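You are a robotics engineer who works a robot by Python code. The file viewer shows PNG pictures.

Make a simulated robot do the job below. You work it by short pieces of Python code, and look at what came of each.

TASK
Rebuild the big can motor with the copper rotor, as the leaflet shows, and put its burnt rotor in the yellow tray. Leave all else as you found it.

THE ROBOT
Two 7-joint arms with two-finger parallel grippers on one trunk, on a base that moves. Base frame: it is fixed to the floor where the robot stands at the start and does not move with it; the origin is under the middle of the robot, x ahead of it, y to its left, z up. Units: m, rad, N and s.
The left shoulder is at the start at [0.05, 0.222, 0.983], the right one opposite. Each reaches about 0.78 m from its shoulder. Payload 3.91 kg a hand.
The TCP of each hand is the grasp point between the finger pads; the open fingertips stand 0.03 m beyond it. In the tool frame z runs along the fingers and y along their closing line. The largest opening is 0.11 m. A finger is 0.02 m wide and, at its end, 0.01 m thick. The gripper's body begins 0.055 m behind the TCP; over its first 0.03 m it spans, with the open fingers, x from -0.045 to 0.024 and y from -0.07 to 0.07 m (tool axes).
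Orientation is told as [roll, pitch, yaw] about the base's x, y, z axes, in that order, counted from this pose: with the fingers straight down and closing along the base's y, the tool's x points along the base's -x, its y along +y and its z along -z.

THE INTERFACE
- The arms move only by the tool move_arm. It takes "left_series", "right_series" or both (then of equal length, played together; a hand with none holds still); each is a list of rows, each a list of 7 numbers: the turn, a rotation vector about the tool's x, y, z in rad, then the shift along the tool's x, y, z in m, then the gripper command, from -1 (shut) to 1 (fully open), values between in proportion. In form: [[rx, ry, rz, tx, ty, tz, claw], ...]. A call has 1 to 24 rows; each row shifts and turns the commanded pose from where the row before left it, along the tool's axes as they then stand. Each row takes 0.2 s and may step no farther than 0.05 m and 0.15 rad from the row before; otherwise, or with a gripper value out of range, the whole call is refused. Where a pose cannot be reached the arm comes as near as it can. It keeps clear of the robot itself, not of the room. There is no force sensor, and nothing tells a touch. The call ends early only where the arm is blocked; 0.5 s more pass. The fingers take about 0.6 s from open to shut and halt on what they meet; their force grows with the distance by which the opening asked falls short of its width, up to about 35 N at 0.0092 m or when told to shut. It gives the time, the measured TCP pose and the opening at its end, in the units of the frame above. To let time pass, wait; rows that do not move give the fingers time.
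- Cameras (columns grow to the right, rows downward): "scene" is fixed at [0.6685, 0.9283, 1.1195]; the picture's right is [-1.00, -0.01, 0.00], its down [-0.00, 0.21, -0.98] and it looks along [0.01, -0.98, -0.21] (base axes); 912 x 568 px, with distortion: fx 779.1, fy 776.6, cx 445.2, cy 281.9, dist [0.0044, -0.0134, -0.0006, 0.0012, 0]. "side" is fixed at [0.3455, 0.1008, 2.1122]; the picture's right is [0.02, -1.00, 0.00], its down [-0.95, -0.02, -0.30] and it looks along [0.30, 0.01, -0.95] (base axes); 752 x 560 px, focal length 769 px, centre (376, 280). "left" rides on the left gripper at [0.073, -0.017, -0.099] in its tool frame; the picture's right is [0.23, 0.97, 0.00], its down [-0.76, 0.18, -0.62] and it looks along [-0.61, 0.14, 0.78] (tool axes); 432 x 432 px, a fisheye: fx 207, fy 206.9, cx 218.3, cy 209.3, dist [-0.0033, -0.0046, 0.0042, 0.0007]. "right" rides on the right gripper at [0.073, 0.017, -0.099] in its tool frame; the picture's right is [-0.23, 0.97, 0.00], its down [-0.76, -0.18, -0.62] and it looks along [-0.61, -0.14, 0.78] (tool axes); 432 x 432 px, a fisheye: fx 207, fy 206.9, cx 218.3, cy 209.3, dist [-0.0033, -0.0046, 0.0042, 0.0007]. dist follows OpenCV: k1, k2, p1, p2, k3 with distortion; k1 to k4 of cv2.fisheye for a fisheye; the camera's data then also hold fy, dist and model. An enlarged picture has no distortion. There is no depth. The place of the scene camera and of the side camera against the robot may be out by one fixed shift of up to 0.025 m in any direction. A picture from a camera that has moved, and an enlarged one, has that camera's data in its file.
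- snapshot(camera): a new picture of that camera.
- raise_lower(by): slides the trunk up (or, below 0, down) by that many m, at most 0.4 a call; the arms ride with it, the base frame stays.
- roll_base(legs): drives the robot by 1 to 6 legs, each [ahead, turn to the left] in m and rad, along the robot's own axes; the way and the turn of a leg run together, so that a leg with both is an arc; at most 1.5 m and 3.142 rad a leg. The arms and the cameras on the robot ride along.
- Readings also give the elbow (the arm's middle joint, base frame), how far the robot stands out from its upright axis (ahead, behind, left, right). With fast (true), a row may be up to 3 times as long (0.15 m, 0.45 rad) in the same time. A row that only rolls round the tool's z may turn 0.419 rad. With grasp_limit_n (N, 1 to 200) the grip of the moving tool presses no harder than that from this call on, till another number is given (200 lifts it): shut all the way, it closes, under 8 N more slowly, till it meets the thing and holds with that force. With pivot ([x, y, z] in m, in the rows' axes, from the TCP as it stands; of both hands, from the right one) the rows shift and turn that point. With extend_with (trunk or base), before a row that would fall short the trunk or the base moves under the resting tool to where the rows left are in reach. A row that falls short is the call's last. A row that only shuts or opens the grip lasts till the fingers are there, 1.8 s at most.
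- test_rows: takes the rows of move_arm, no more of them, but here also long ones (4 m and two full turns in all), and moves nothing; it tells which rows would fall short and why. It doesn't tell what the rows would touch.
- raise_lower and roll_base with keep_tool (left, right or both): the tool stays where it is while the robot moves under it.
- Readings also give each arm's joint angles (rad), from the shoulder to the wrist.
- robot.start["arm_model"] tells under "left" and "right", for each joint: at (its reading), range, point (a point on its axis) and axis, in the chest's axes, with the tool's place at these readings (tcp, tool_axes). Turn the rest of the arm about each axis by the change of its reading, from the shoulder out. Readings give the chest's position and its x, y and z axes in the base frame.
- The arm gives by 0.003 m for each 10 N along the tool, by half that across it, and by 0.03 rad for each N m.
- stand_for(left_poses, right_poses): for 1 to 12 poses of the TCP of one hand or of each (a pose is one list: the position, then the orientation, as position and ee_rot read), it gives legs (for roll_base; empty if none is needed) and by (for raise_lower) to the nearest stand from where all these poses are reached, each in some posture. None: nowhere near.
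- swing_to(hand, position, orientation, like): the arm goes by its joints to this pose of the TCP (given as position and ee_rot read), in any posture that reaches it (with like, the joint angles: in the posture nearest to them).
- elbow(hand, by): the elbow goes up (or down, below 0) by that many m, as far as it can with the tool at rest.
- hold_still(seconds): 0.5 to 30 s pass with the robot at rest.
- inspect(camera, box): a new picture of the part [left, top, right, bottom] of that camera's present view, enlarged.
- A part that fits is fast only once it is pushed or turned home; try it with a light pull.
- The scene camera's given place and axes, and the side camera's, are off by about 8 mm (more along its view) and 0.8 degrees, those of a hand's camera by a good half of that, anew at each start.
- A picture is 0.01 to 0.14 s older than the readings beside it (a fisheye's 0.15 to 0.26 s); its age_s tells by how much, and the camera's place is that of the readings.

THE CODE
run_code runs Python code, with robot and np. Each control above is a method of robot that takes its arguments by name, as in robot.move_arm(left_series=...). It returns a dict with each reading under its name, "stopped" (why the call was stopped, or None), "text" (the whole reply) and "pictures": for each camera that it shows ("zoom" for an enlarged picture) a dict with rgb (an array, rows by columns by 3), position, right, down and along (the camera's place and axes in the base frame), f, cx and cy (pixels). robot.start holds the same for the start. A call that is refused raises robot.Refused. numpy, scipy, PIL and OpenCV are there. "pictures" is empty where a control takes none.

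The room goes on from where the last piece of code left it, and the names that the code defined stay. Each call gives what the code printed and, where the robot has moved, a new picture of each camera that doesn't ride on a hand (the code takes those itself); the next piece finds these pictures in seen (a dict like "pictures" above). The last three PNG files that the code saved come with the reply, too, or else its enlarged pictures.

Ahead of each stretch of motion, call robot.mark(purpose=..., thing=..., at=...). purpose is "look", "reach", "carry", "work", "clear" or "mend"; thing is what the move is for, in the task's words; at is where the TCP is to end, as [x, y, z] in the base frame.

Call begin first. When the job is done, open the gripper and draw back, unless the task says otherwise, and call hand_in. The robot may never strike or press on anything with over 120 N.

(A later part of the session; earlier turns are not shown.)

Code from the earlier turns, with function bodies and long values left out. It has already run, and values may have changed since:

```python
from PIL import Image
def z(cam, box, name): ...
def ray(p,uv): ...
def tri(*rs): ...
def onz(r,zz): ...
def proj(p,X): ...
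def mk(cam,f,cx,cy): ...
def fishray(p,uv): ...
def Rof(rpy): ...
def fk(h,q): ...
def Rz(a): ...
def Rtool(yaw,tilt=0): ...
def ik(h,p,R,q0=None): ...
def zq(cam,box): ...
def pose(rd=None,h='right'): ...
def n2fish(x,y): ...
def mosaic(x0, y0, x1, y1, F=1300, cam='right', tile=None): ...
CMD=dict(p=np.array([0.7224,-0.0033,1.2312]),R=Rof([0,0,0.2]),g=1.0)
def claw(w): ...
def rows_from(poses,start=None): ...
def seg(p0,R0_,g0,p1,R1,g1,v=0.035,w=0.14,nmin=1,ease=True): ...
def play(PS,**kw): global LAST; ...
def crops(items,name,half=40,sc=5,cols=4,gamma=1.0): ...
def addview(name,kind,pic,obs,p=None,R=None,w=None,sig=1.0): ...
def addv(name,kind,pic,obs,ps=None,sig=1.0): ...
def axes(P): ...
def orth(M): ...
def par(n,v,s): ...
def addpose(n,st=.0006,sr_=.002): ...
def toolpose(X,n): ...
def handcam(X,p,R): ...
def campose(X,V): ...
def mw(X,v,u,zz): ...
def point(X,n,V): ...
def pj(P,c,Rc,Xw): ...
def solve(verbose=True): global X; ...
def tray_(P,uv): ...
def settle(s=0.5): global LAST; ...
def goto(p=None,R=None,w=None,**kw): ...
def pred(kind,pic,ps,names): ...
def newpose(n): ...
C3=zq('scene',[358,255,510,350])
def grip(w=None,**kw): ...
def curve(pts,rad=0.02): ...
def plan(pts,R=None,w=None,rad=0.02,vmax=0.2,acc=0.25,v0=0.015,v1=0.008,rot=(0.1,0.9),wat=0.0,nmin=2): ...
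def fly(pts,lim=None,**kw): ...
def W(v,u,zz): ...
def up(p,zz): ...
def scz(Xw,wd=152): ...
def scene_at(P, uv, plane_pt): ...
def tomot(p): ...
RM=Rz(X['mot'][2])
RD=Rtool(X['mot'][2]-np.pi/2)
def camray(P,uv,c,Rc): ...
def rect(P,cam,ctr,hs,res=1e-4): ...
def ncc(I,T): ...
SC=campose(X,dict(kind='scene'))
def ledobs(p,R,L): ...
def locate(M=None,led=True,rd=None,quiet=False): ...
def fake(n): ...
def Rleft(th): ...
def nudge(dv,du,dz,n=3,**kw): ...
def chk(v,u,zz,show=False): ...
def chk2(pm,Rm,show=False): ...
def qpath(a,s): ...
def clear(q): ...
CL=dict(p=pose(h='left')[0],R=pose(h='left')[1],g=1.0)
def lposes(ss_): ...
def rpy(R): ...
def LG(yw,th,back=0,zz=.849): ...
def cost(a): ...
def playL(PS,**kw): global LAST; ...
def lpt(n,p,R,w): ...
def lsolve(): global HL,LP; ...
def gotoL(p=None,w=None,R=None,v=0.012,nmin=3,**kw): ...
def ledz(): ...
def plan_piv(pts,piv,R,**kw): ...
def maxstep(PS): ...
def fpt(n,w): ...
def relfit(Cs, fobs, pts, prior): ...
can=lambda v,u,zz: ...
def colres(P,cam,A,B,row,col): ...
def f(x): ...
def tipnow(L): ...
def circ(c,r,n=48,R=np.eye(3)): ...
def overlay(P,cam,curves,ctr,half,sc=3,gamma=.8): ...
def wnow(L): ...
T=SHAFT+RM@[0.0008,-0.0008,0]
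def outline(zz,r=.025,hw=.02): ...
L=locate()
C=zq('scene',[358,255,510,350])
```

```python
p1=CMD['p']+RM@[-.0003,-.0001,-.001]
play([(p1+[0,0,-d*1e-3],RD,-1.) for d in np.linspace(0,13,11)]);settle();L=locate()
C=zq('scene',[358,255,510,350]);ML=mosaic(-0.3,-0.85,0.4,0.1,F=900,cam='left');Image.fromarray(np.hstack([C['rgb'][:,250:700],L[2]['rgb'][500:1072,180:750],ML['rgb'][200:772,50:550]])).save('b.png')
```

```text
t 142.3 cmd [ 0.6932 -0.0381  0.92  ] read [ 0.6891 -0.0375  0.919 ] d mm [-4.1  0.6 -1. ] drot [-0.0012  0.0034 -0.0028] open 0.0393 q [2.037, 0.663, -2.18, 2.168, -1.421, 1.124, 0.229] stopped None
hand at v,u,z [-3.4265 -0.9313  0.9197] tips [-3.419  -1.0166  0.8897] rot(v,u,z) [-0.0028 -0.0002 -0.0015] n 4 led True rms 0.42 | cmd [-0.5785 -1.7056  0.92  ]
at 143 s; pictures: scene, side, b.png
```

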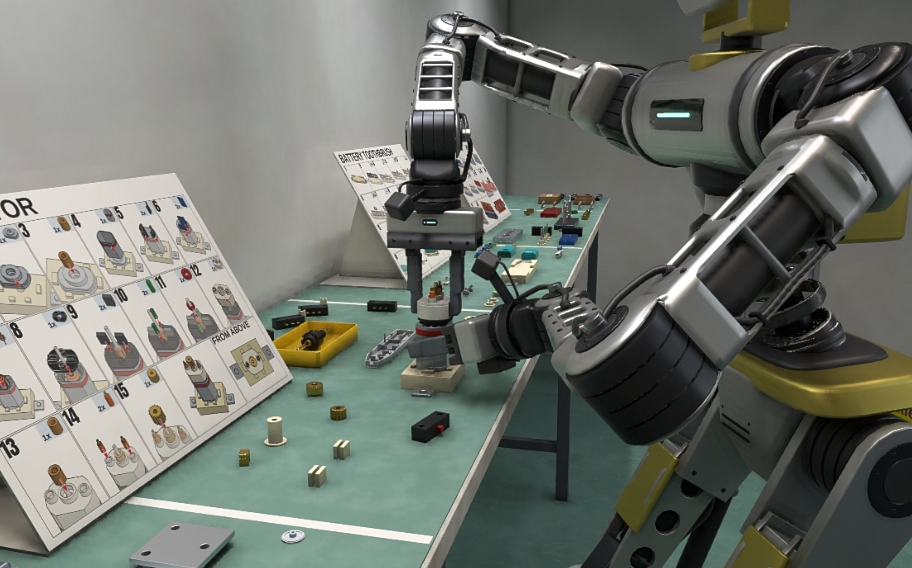

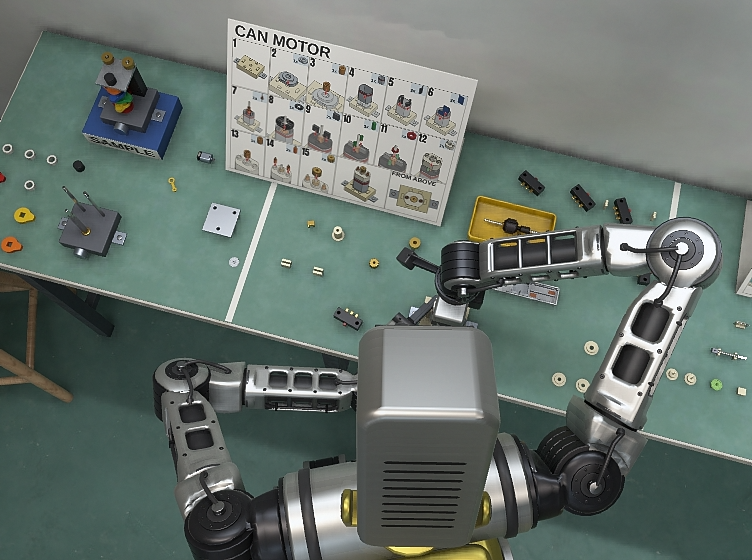

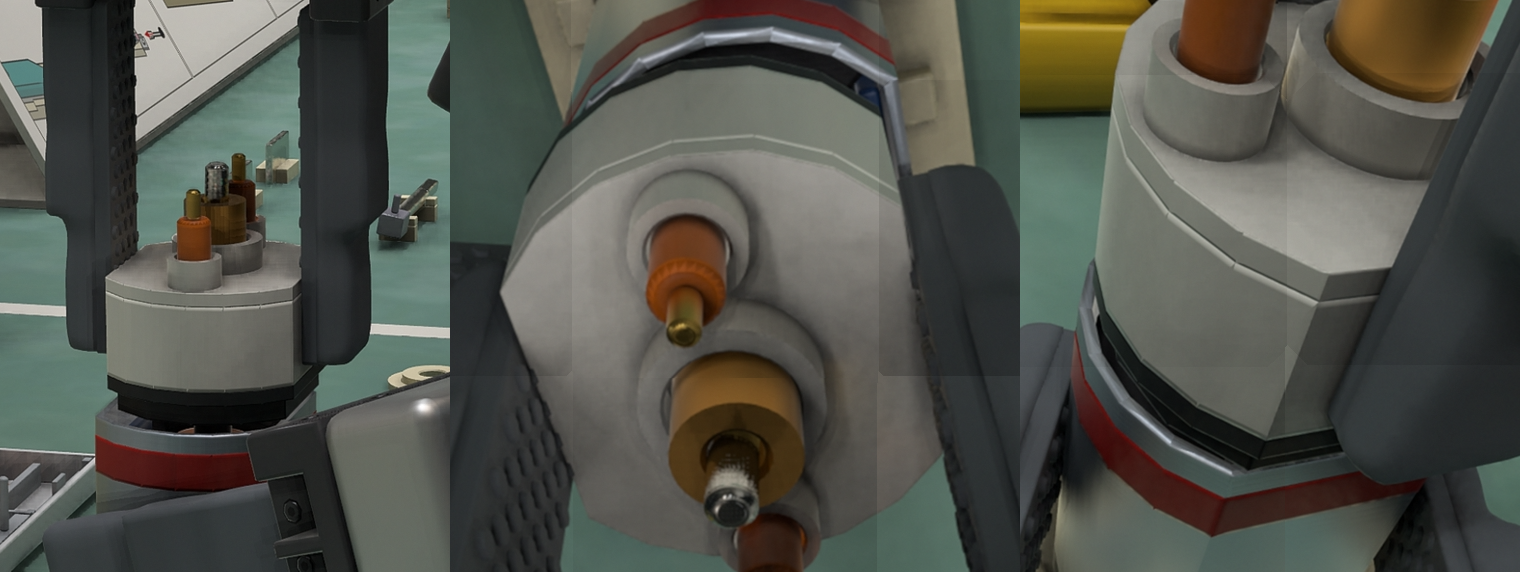

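```python
nudge(1.4,0.1,0,n=3);L=locate()
C=zq('scene',[358,255,510,350]);Image.fromarray(np.hstack([C['rgb'][100:500,250:700],L[2]['rgb'][450:850,180:750]])).save('b.png')
```

```text
t 143.8 cmd [ 0.6946 -0.0383  0.92  ] read [ 0.6932 -0.0369  0.9197] d mm [-1.4  1.4 -0.3] drot [-0.0029  0.0007 -0.0018] open 0.0393 q [2.035, 0.663, -2.18, 2.157, -1.417, 1.124, 0.218] stopped None
hand at v,u,z [-0.6702 -0.201   0.9195] tips [-0.6642 -0.2865  0.8895] rot(v,u,z) [-0.0029 -0.0002 -0.0015] n 5 led True rms 0.39 | cmd [ 0.8215 -1.6056  0.92  ]
at 144 s; pictures: scene, side, b.png
```

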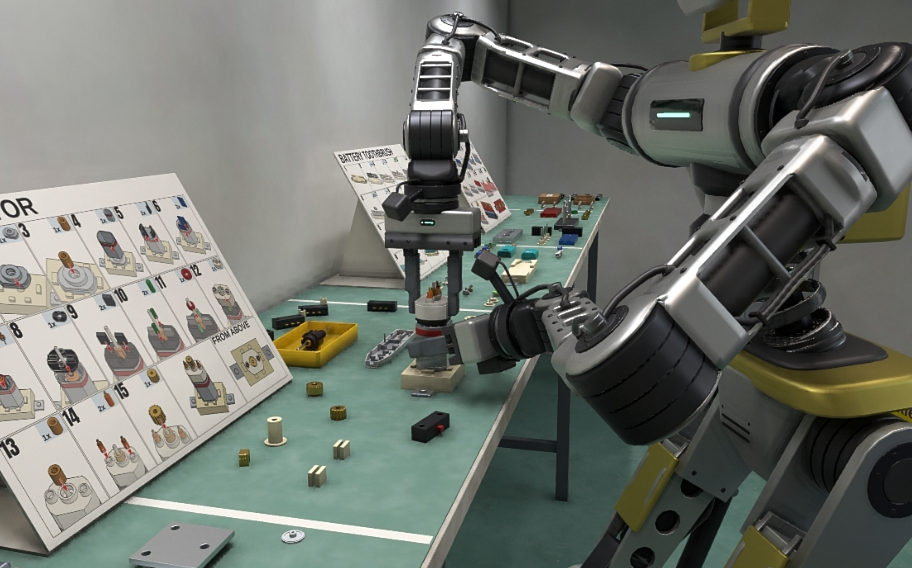

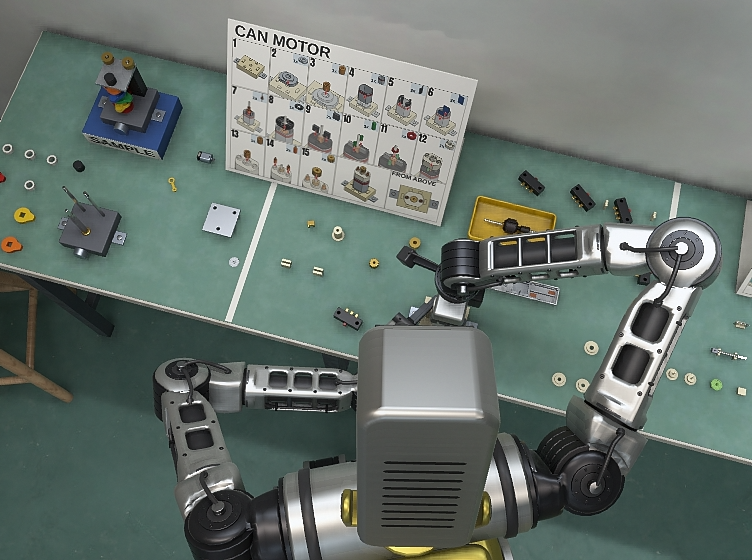

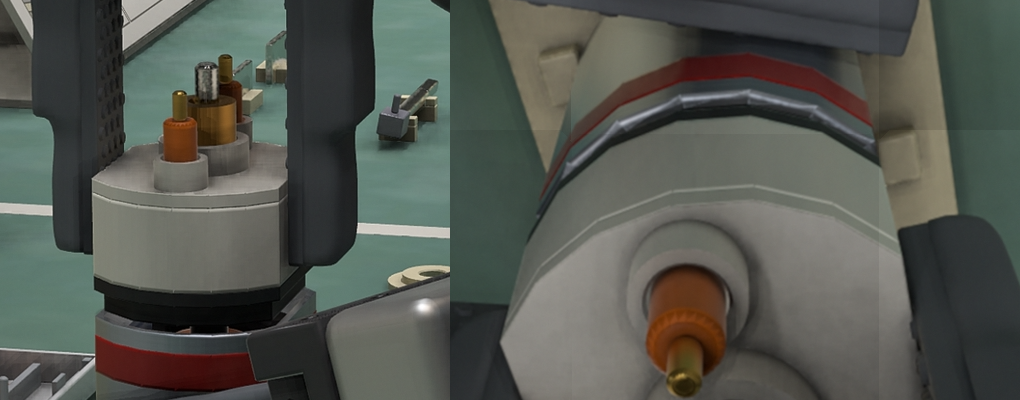

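```python
nudge(-0.15,-0.35,-4,n=4);L=locate()
C=zq('scene',[358,255,510,350]);Image.fromarray(np.hstack([C['rgb'][100:500,250:700],L[2]['rgb'][450:850,180:750]])).save('b.png')
```

```text
t 145.5 cmd [ 0.6944 -0.0386  0.916 ] read [ 0.693  -0.0373  0.9182] d mm [-1.4  1.3  2.2] drot [-0.0034  0.0029 -0.0018] open 0.0393 q [2.03, 0.661, -2.182, 2.155, -1.424, 1.122, 0.222] stopped None
hand at v,u,z [-0.6398 -0.5135  0.9171] tips [-0.6535 -0.5891  0.8871] rot(v,u,z) [-0.0025  0.0005 -0.0016] n 5 led True rms 0.38 | cmd [ 0.6715 -1.9556  0.916 ]
at 146 s; pictures: scene, side, b.png
```

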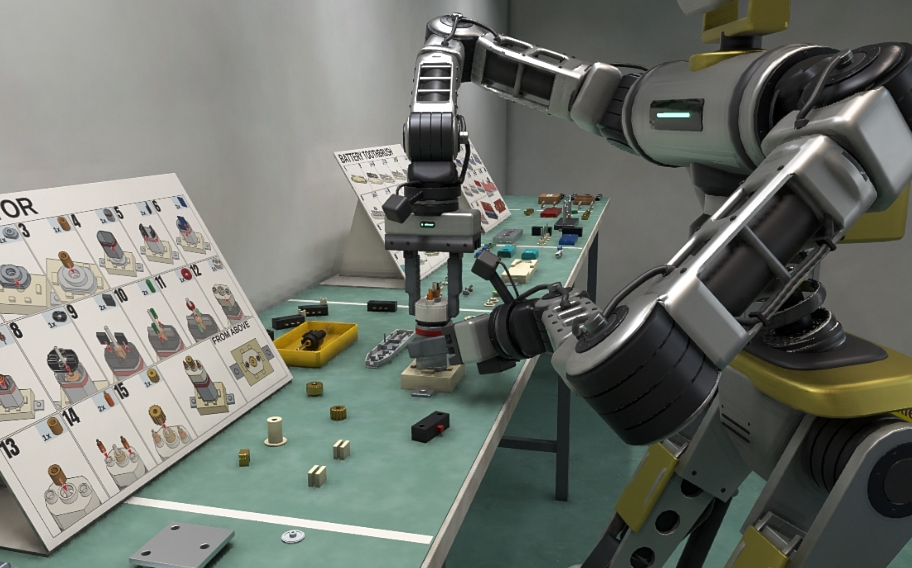

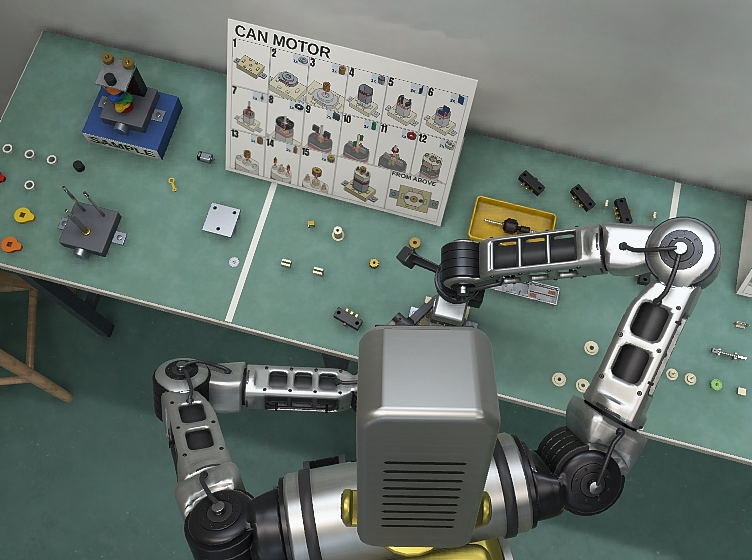

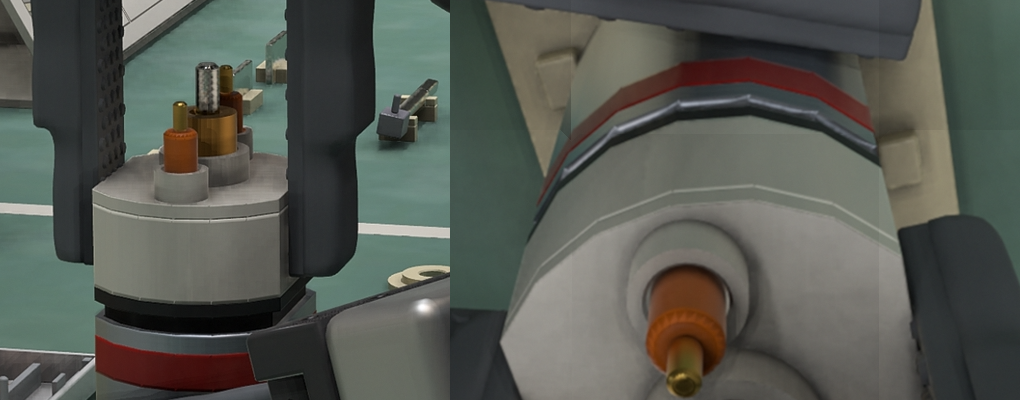

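```python
ML=mosaic(-0.3,-0.5,0.35,0.05,F=1250,cam='left');Image.fromarray(ML['rgb']).save('a.png')
hc=handcam(X,*L[:2])
def sc2(P,ctr,half=60,sc=4): return overlay(P,SC,[],ctr,half,sc,.6)
c5=W(.02,.015,.879);c6=W(-.02,.015,.879)
Image.fromarray(np.hstack([sc2(C,c5),sc2(C,c6),sc2(C3,c5)])).save('b.png')
```

```text
at 146 s; pictures: a.png, b.png
```

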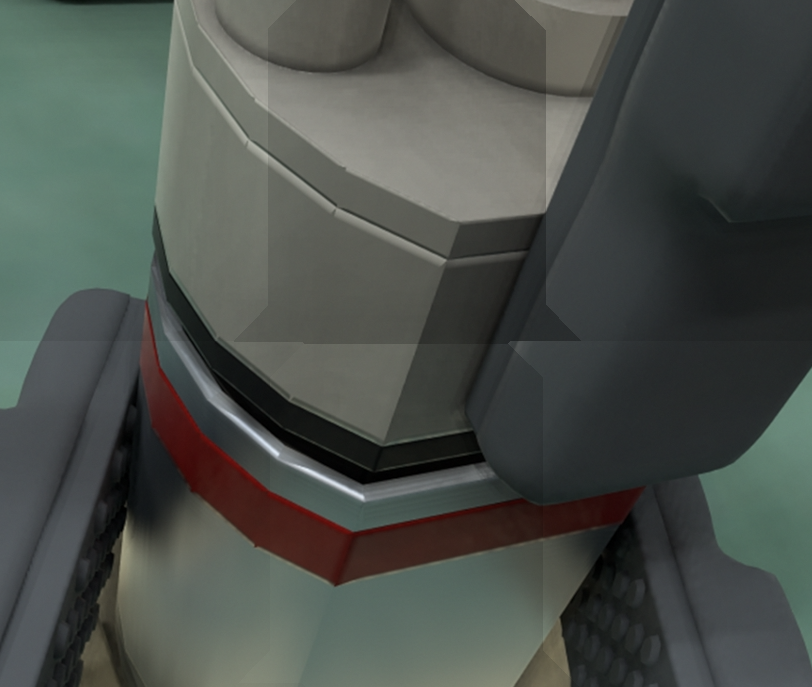

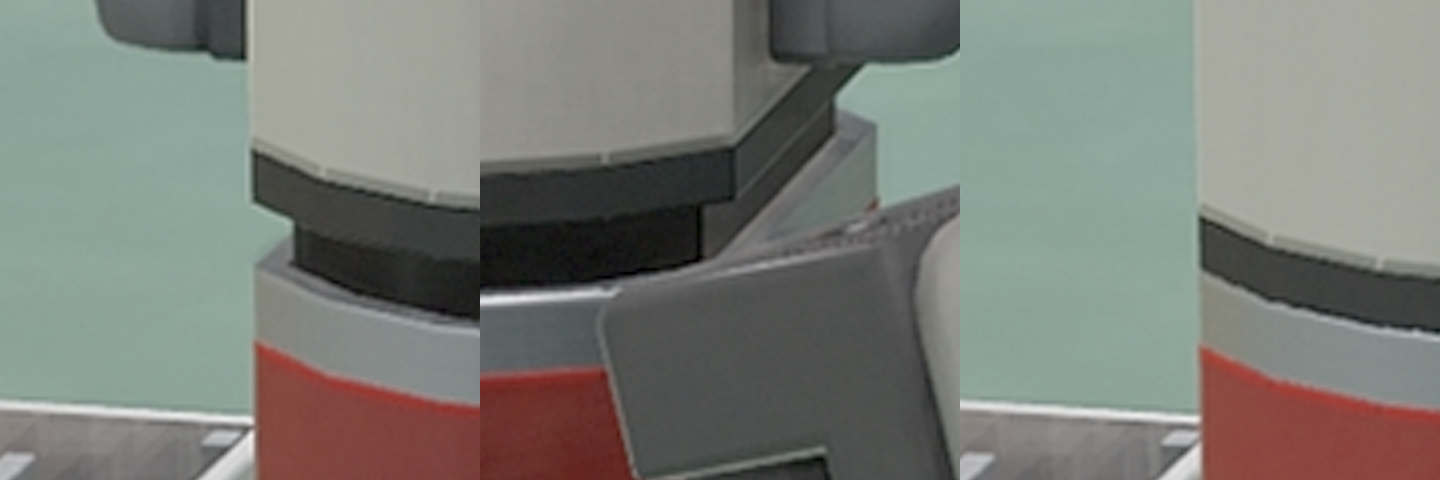

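```python
p0=CMD['p']+RM@[-.0002,0,0]
play([(up(p0,zz),RD,-1.) for zz in (0.9148,0.9136,0.9124,0.9112,0.910)]);settle();L=locate()
C=zq('scene',[358,255,510,350]);Image.fromarray(np.hstack([sc2(C,c5),sc2(C,c6),C['rgb'][50:530,250:700]])).save('b.png')
```

```text
t 147.2 cmd [ 0.6942 -0.0386  0.91  ] read [ 0.6926 -0.0376  0.9133] d mm [-1.6  1.   3.3] drot [-0.0014 -0.0017 -0.0018] open 0.0393 q [2.021, 0.663, -2.187, 2.157, -1.44, 1.114, 0.227] stopped None
hand at v,u,z [-0.2933 -0.8211  0.9134] tips [-0.2218 -0.8446  0.8834] rot(v,u,z) [-0.0008 -0.0024 -0.0015] n 5 led True rms 0.49 | cmd [ 0.4715 -1.9556  0.91  ]
at 148 s; pictures: scene, side, b.png
```

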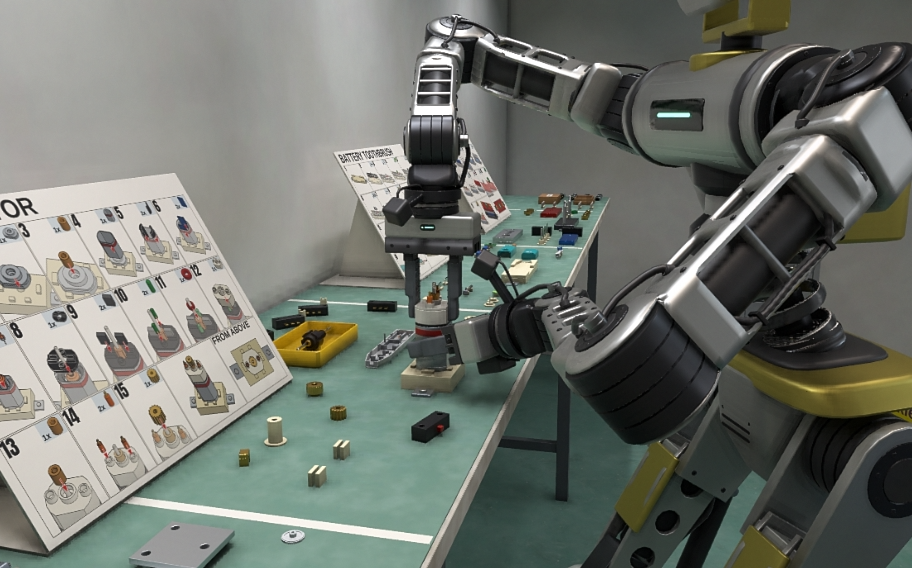

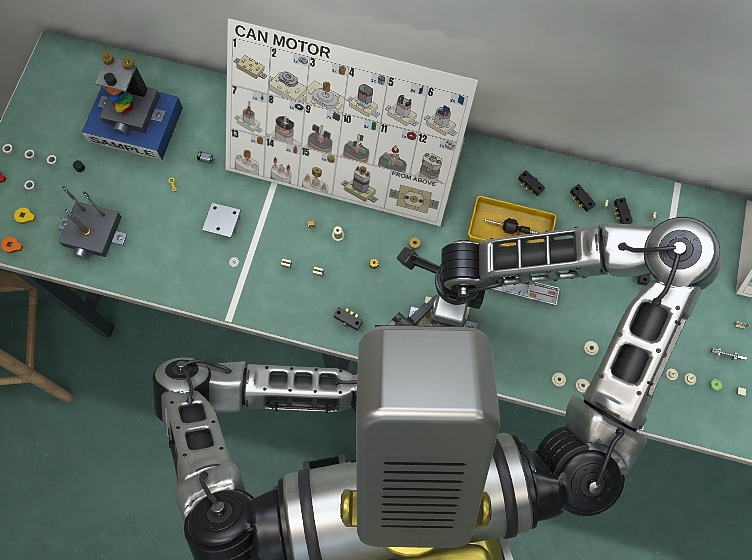

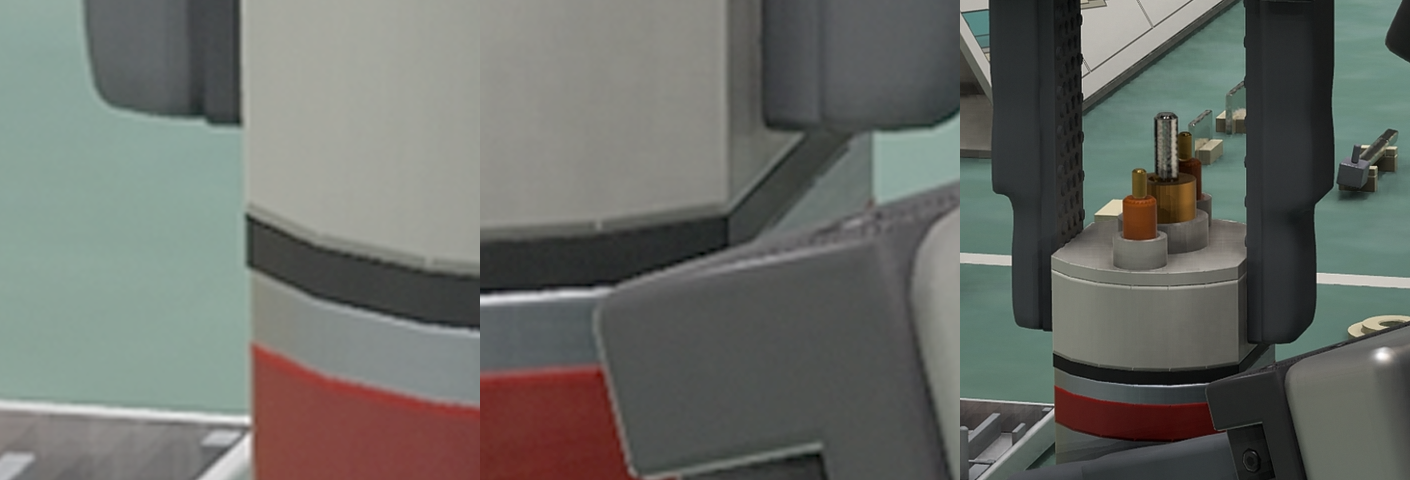

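```python
p0=CMD['p']+RM@[-.0006,0.0002,0]
play([(up(p0,zz),RD,-1.) for zz in (0.9087,0.9074,0.9062,0.9062,0.9085,0.911,0.9128)]);settle()
Cp=zq('scene',[358,255,510,350])
robot.mark(purpose='clear',thing='can of the motor',at=[float(a) for a in CL['p']])
playL([(CL['p'],CL['R'],claw(0.07))]);settle()
L=locate();Cq=zq('scene',[358,255,510,350]);Cf0=zq('scene',[358,320,510,415])
Image.fromarray(np.hstack([sc2(Cp,c5),sc2(Cq,c5),Cf0['rgb'][:480,230:680]])).save('b.png')
```

```text
t 149.3 cmd [ 0.6936 -0.0382  0.9128] read [ 0.6927 -0.0375  0.9133] d mm [-0.9  0.7  0.5] drot [-0.0034 -0.0012 -0.0018] open 0.0393 q [2.019, 0.663, -2.185, 2.155, -1.438, 1.117, 0.227] stopped None
t 150.6 L cmd [ 0.683  -0.0269  0.8545] read [ 0.681  -0.0283  0.8539] drot [ 0.0007 -0.0024 -0.0043] open 0.0699 q [0.915, 0.312, -1.791, 1.986, -0.415, -0.873, -1.717] elbow [0.533, 0.3781, 0.9509] stopped None
hand at v,u,z [-0.2501 -0.7027  0.9134] tips [-0.2197 -0.7817  0.8834] rot(v,u,z) [-0.0026 -0.001  -0.0016] n 6 led True rms 0.63 | cmd [-0.1285 -1.7556  0.9128]
at 151 s; pictures: scene, side, b.png
```

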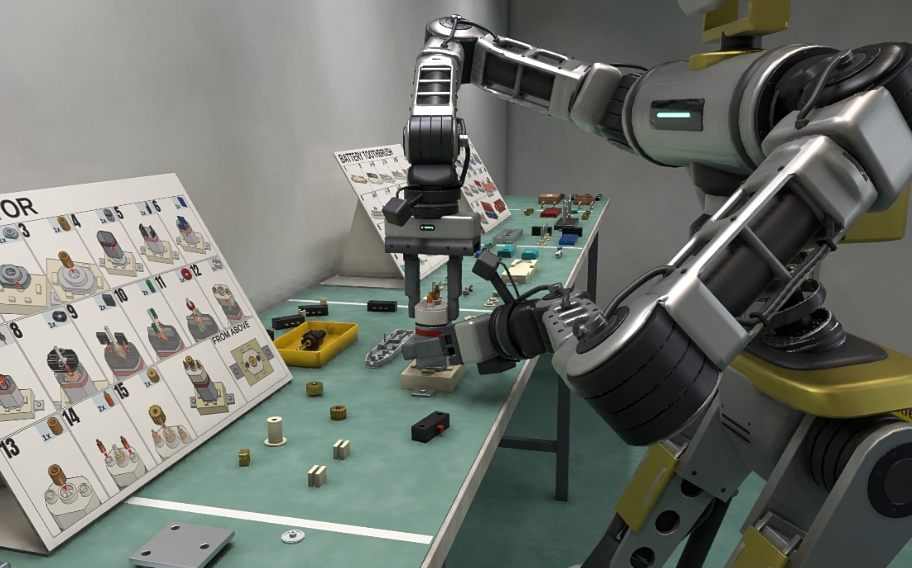

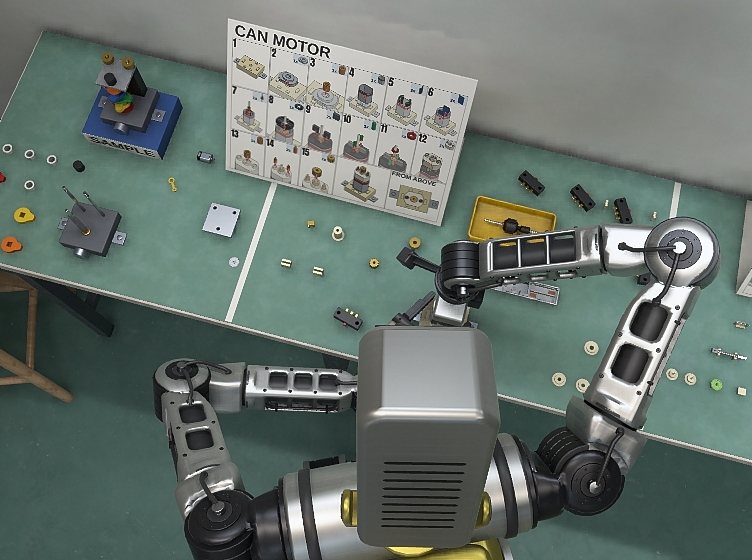

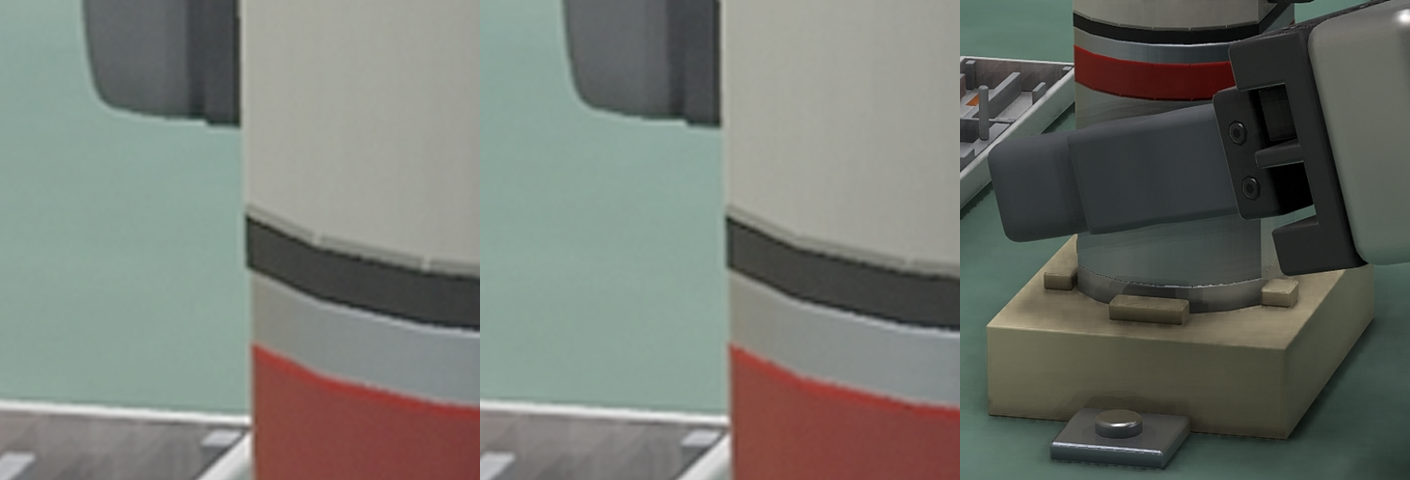

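```python
robot.mark(purpose='work',thing='cap and brush plate of the can motor',at=list(CMD['p']+[0,0,.002]))
nudge(-0.2,0,2.4,n=3);q=ledz()
Cq=zq('scene',[358,255,510,350]);Cf=zq('scene',[358,320,510,415])
Image.fromarray(np.hstack([sc2(Cq,c5),Cf0['rgb'][:480,280:640],Cf['rgb'][:480,280:640]])).save('b.png')
```

```text
t 152.0 cmd [ 0.6934 -0.0382  0.9152] read [ 0.6922 -0.0372  0.9153] d mm [-1.2  1.   0.1] drot [-0.0014 -0.0017 -0.0018] open 0.0393 q [2.023, 0.665, -2.182, 2.161, -1.435, 1.121, 0.229] stopped None
by LED [-0.9317 -1.1237  0.9155] reading [-1.8711 -1.1237  0.9154] cmd [-0.3285 -1.7556  0.9152]
at 153 s; pictures: scene, side, b.png
```

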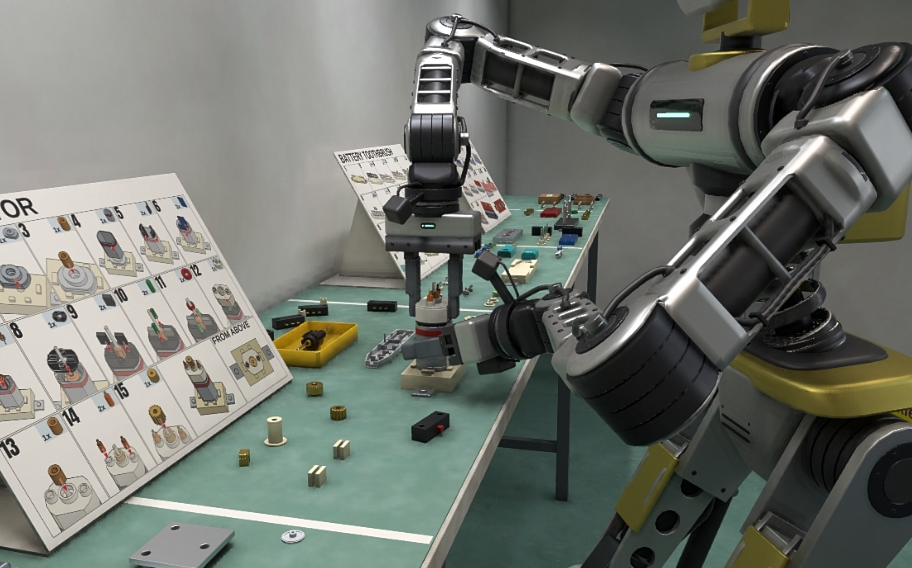

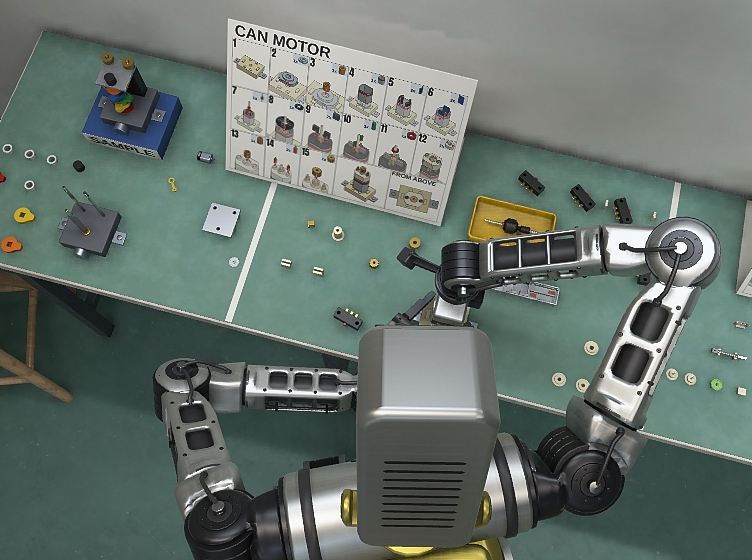

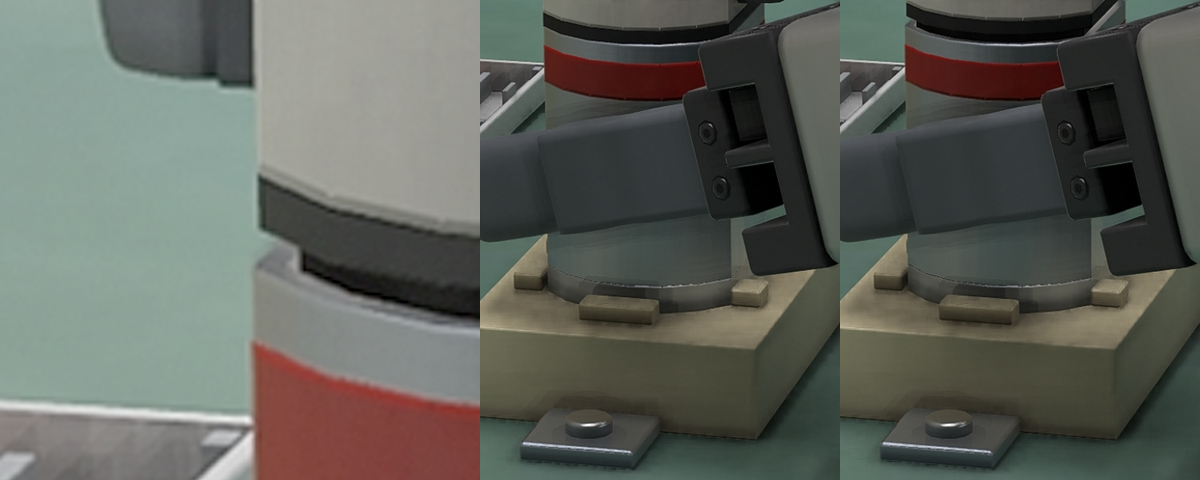

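```python
robot.mark(purpose='mend',thing='cap and brush plate of the can motor',at=list(up(CMD['p'],0.9134)))
p0=CMD['p']+RM@[.0003,0,0]
play([(up(p0,zz),RD,-1.) for zz in (0.917,0.920,0.923,0.9248,0.9248,0.923,0.921,0.9198)]);settle();L=locate()
C=zq('scene',[358,255,510,350]);Image.fromarray(np.hstack([sc2(C,c5),C['rgb'][50:530,250:700],L[2]['rgb'][450:930,180:750]])).save('b.png')
```

```text
t 154.4 cmd [ 0.6937 -0.0383  0.9198] read [ 0.6926 -0.038   0.9198] d mm [-1.1  0.3  0. ] drot [-0.0029  0.0007 -0.0018] open 0.0393 q [2.032, 0.672, -2.171, 2.161, -1.421, 1.133, 0.22] stopped None
hand at v,u,z [-0.968  -1.3528  0.9205] tips [-0.9549 -1.4401  0.8905] rot(v,u,z) [-0.0029 -0.0004 -0.0017] n 7 led True rms 3.31 | cmd [-0.0285 -1.7556  0.9198]
at 155 s; pictures: scene, side, b.png
```

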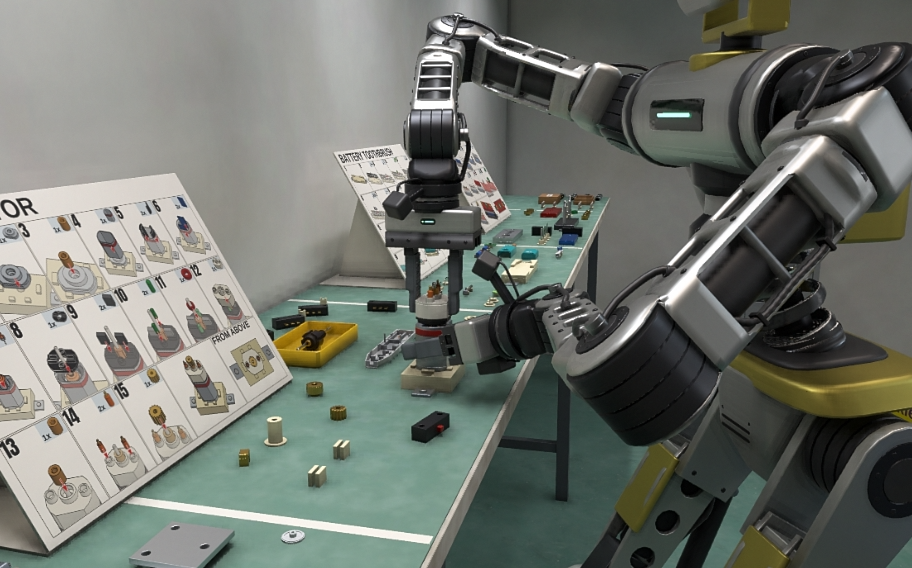

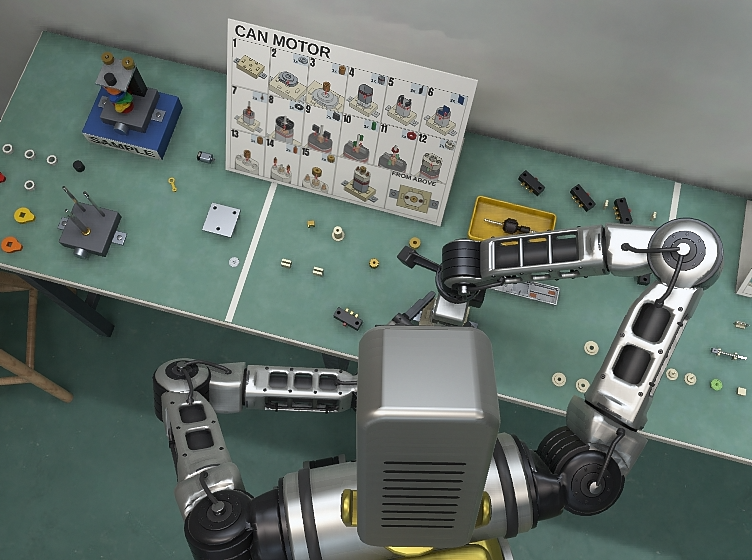

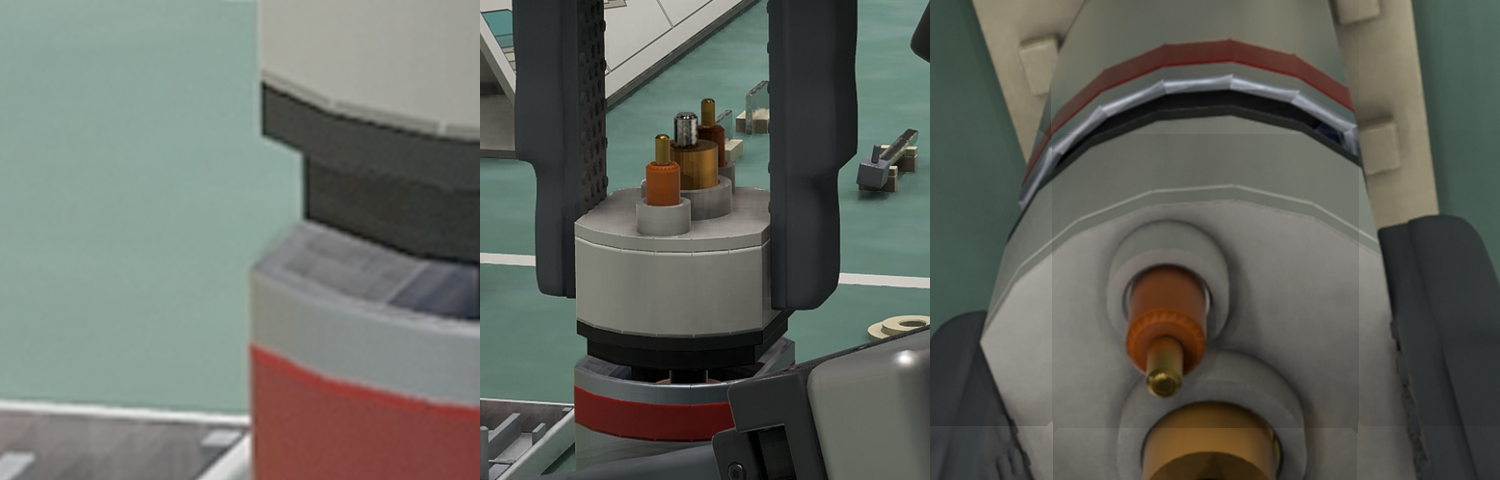

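```python
p0=CMD['p']+RM@[.0003,.0005,0]
play([(up(p0,zz),RD,-1.) for zz in (0.9193,0.9182,0.917,0.9155,0.914,0.9122)]);settle();L=locate()
C=zq('scene',[358,255,510,350]);ML=mosaic(-0.3,-0.5,0.35,0.05,F=1250,cam='left');Image.fromarray(np.hstack([sc2(C,c5),ML['rgb'][120:600,100:600],L[2]['rgb'][450:930,180:750]])).save('b.png')
```

```text
t 156.5 cmd [ 0.6942 -0.0378  0.9122] read [ 0.6922 -0.0366  0.9171] d mm [-2.   1.2  4.9] drot [ 0.0061 -0.0005  0.0002] open 0.0393 q [2.019, 0.672, -2.171, 2.157, -1.431, 1.122, 0.216] stopped None
hand at v,u,z [-0.2335 -0.7364  0.9134] tips [-0.1921 -0.7716  0.8834] rot(v,u,z) [-0.0012 -0.0014 -0.0001] n 6 led True rms 0.6 | cmd [ 0.2715 -1.2556  0.9122]
at 157 s; pictures: scene, side, b.png
```

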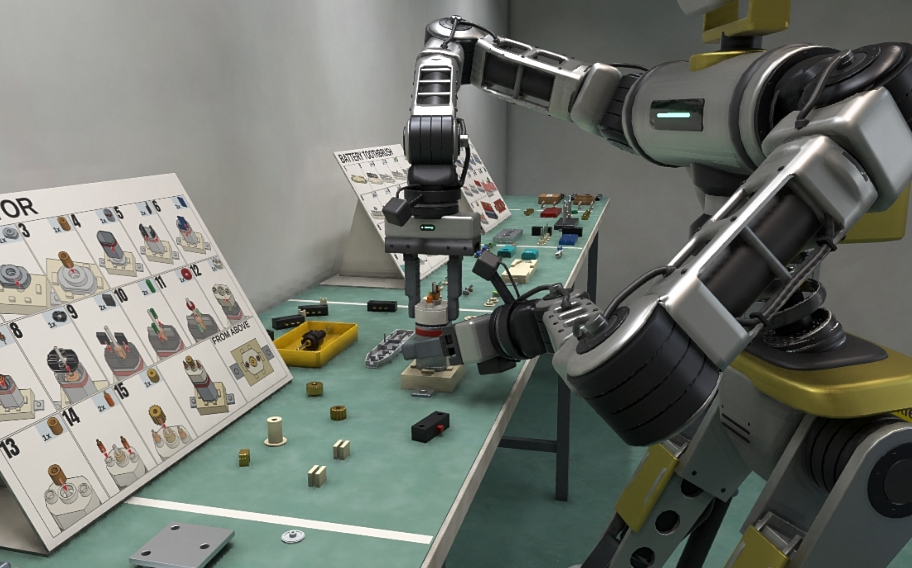

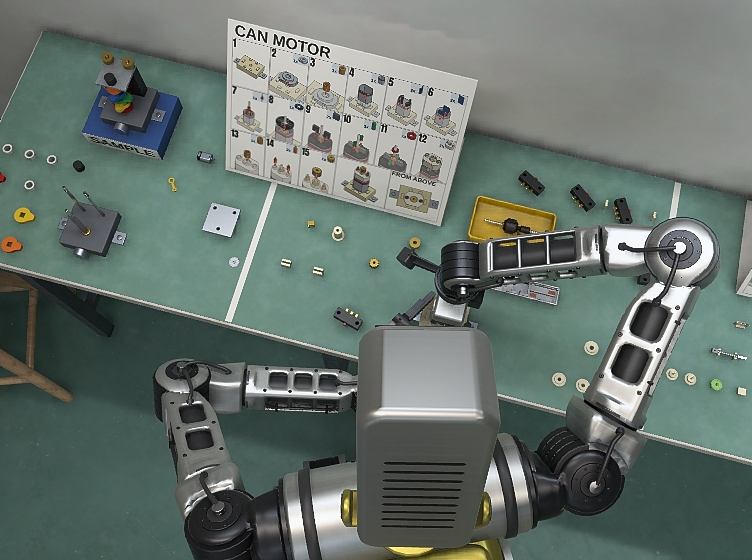

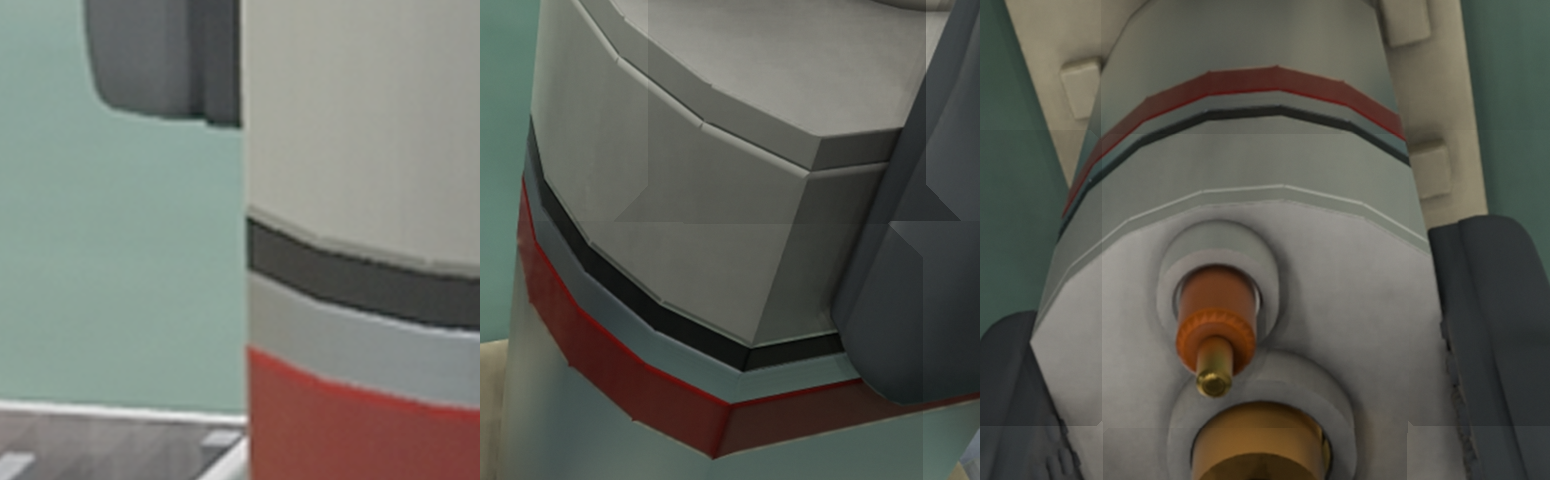

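```python
robot.mark(purpose='work',thing='cap and brush plate of the can motor',at=list(up(CMD['p'],0.9134)))
p0=CMD['p']+RM@[-.0002,-.0002,0]
play([(up(p0,zz),RD,-1.) for zz in (0.910,0.9075,0.905,0.9035,0.9035,0.9035)]);q=ledz()
Cp=zq('scene',[358,255,510,350])
play([(up(p0,zz),RD,-1.) for zz in (0.906,0.9095,0.912,0.9133,0.9143,0.9152)]);settle();q=ledz()
Cq=zq('scene',[358,255,510,350]);Cf=zq('scene',[358,320,510,415])
Image.fromarray(np.hstack([sc2(Cp,c5),sc2(Cq,c5),Cf['rgb'][:480,280:640]])).save('b.png')
```

```text
t 158.3 cmd [ 0.6939 -0.038   0.9035] read [ 0.6926 -0.0367  0.9145] d mm [-1.3  1.3 11. ] drot [-0.0029 -0.0034 -0.0018] open 0.0393 q [2.011, 0.661, -2.176, 2.152, -1.443, 1.124, 0.227] stopped None
by LED [-0.437  -0.5194  0.9132] reading [-1.5039 -0.5194  0.9145] cmd [ 0.0715 -1.4556  0.9035]
t 159.8 cmd [ 0.6939 -0.038   0.9152] read [ 0.6927 -0.0364  0.9151] d mm [-1.2  1.6 -0.1] drot [ 0.      0.     -0.0018] open 0.0393 q [2.016, 0.668, -2.173, 2.159, -1.438, 1.127, 0.227] stopped None
by LED [-0.9385 -0.1805  0.9157] reading [-1.3808 -0.1805  0.9152] cmd [ 0.0715 -1.4556  0.9152]
at 160 s; pictures: scene, side, b.png
```

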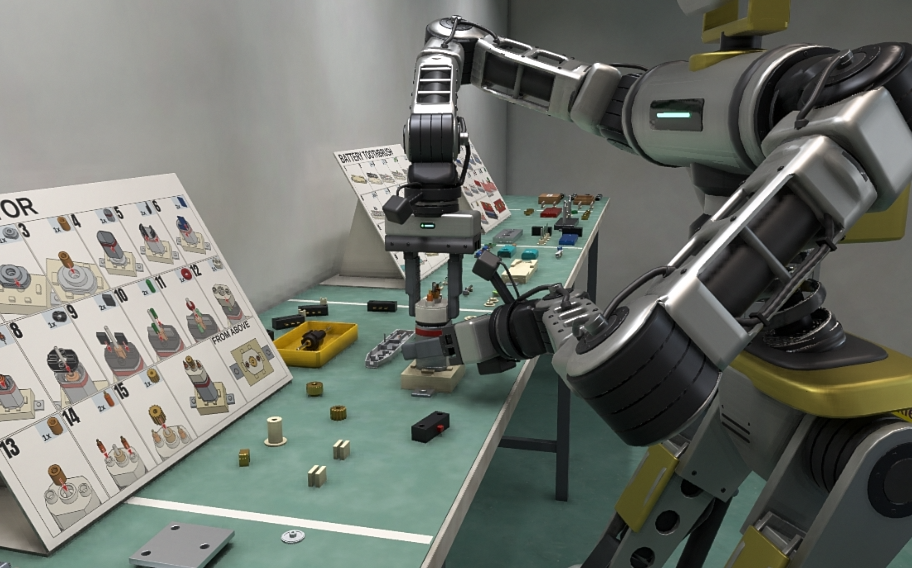

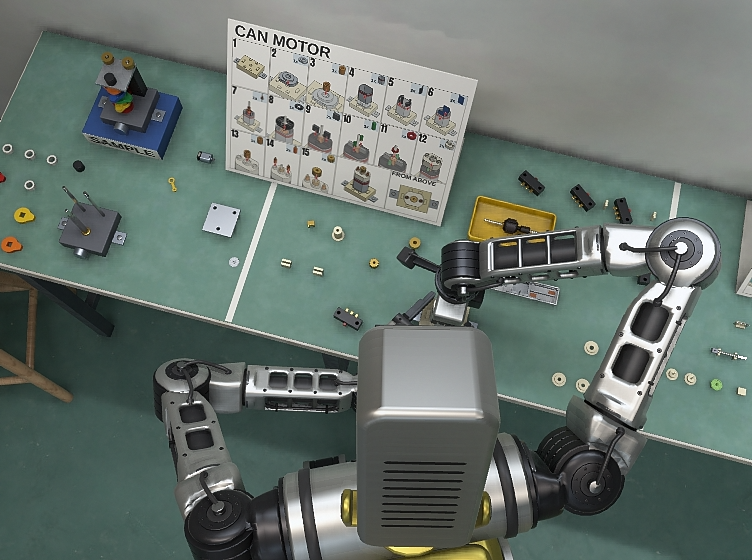

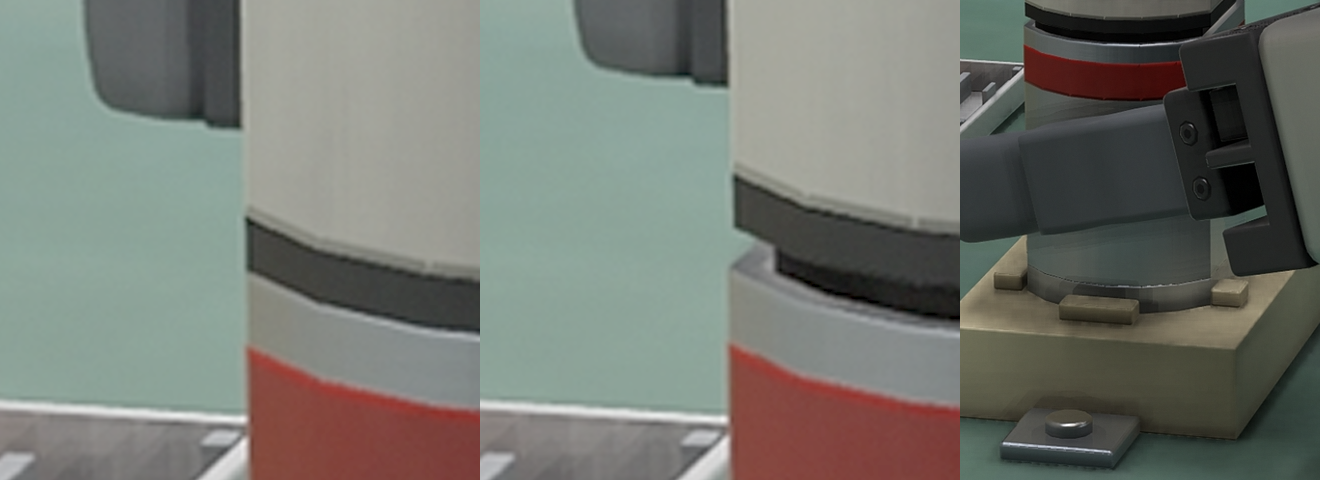

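```python
robot.mark(purpose='mend',thing='cap and brush plate of the can motor',at=list(up(CMD['p'],0.9085)))
p0=CMD['p'].copy()
play([(up(p0,0.914),RD,-1.),(up(p0,0.9127),RD,-1.),(up(p0,0.9127),RD,-1.),(up(p0,0.9127),RD,claw(.047))]);settle()
Cr=zq('scene',[358,255,510,350])
nudge(0,0,-4.3,n=3);L=locate()
C=zq('scene',[358,255,510,350]);Image.fromarray(np.hstack([sc2(Cr,c5),sc2(C,c5),C['rgb'][50:530,250:700]])).save('b.png')
```

```text
t 161.4 cmd [ 0.6939 -0.038   0.9127] read [ 0.6928 -0.0375  0.9147] d mm [-1.1  0.5  2. ] drot [-0.0005 -0.0019 -0.0018] open 0.0473 q [2.011, 0.667, -2.175, 2.159, -1.447, 1.124, 0.232] stopped None
t 162.9 cmd [ 0.6939 -0.038   0.9084] read [ 0.6918 -0.0386  0.91  ] d mm [-2.1 -0.6  1.6] drot [-0.0005 -0.0019 -0.0018] open 0.0473 q [2.018, 0.658, -2.196, 2.161, -1.45, 1.105, 0.237] stopped None
hand at v,u,z [-1.601  -1.1777  0.9092] tips [-1.528  -1.1733  0.8792] rot(v,u,z) [ 0.0001 -0.0024 -0.0016] n 6 led True rms 0.48 | cmd [ 0.0715 -1.4556  0.9084]
at 163 s; pictures: scene, side, b.png
```

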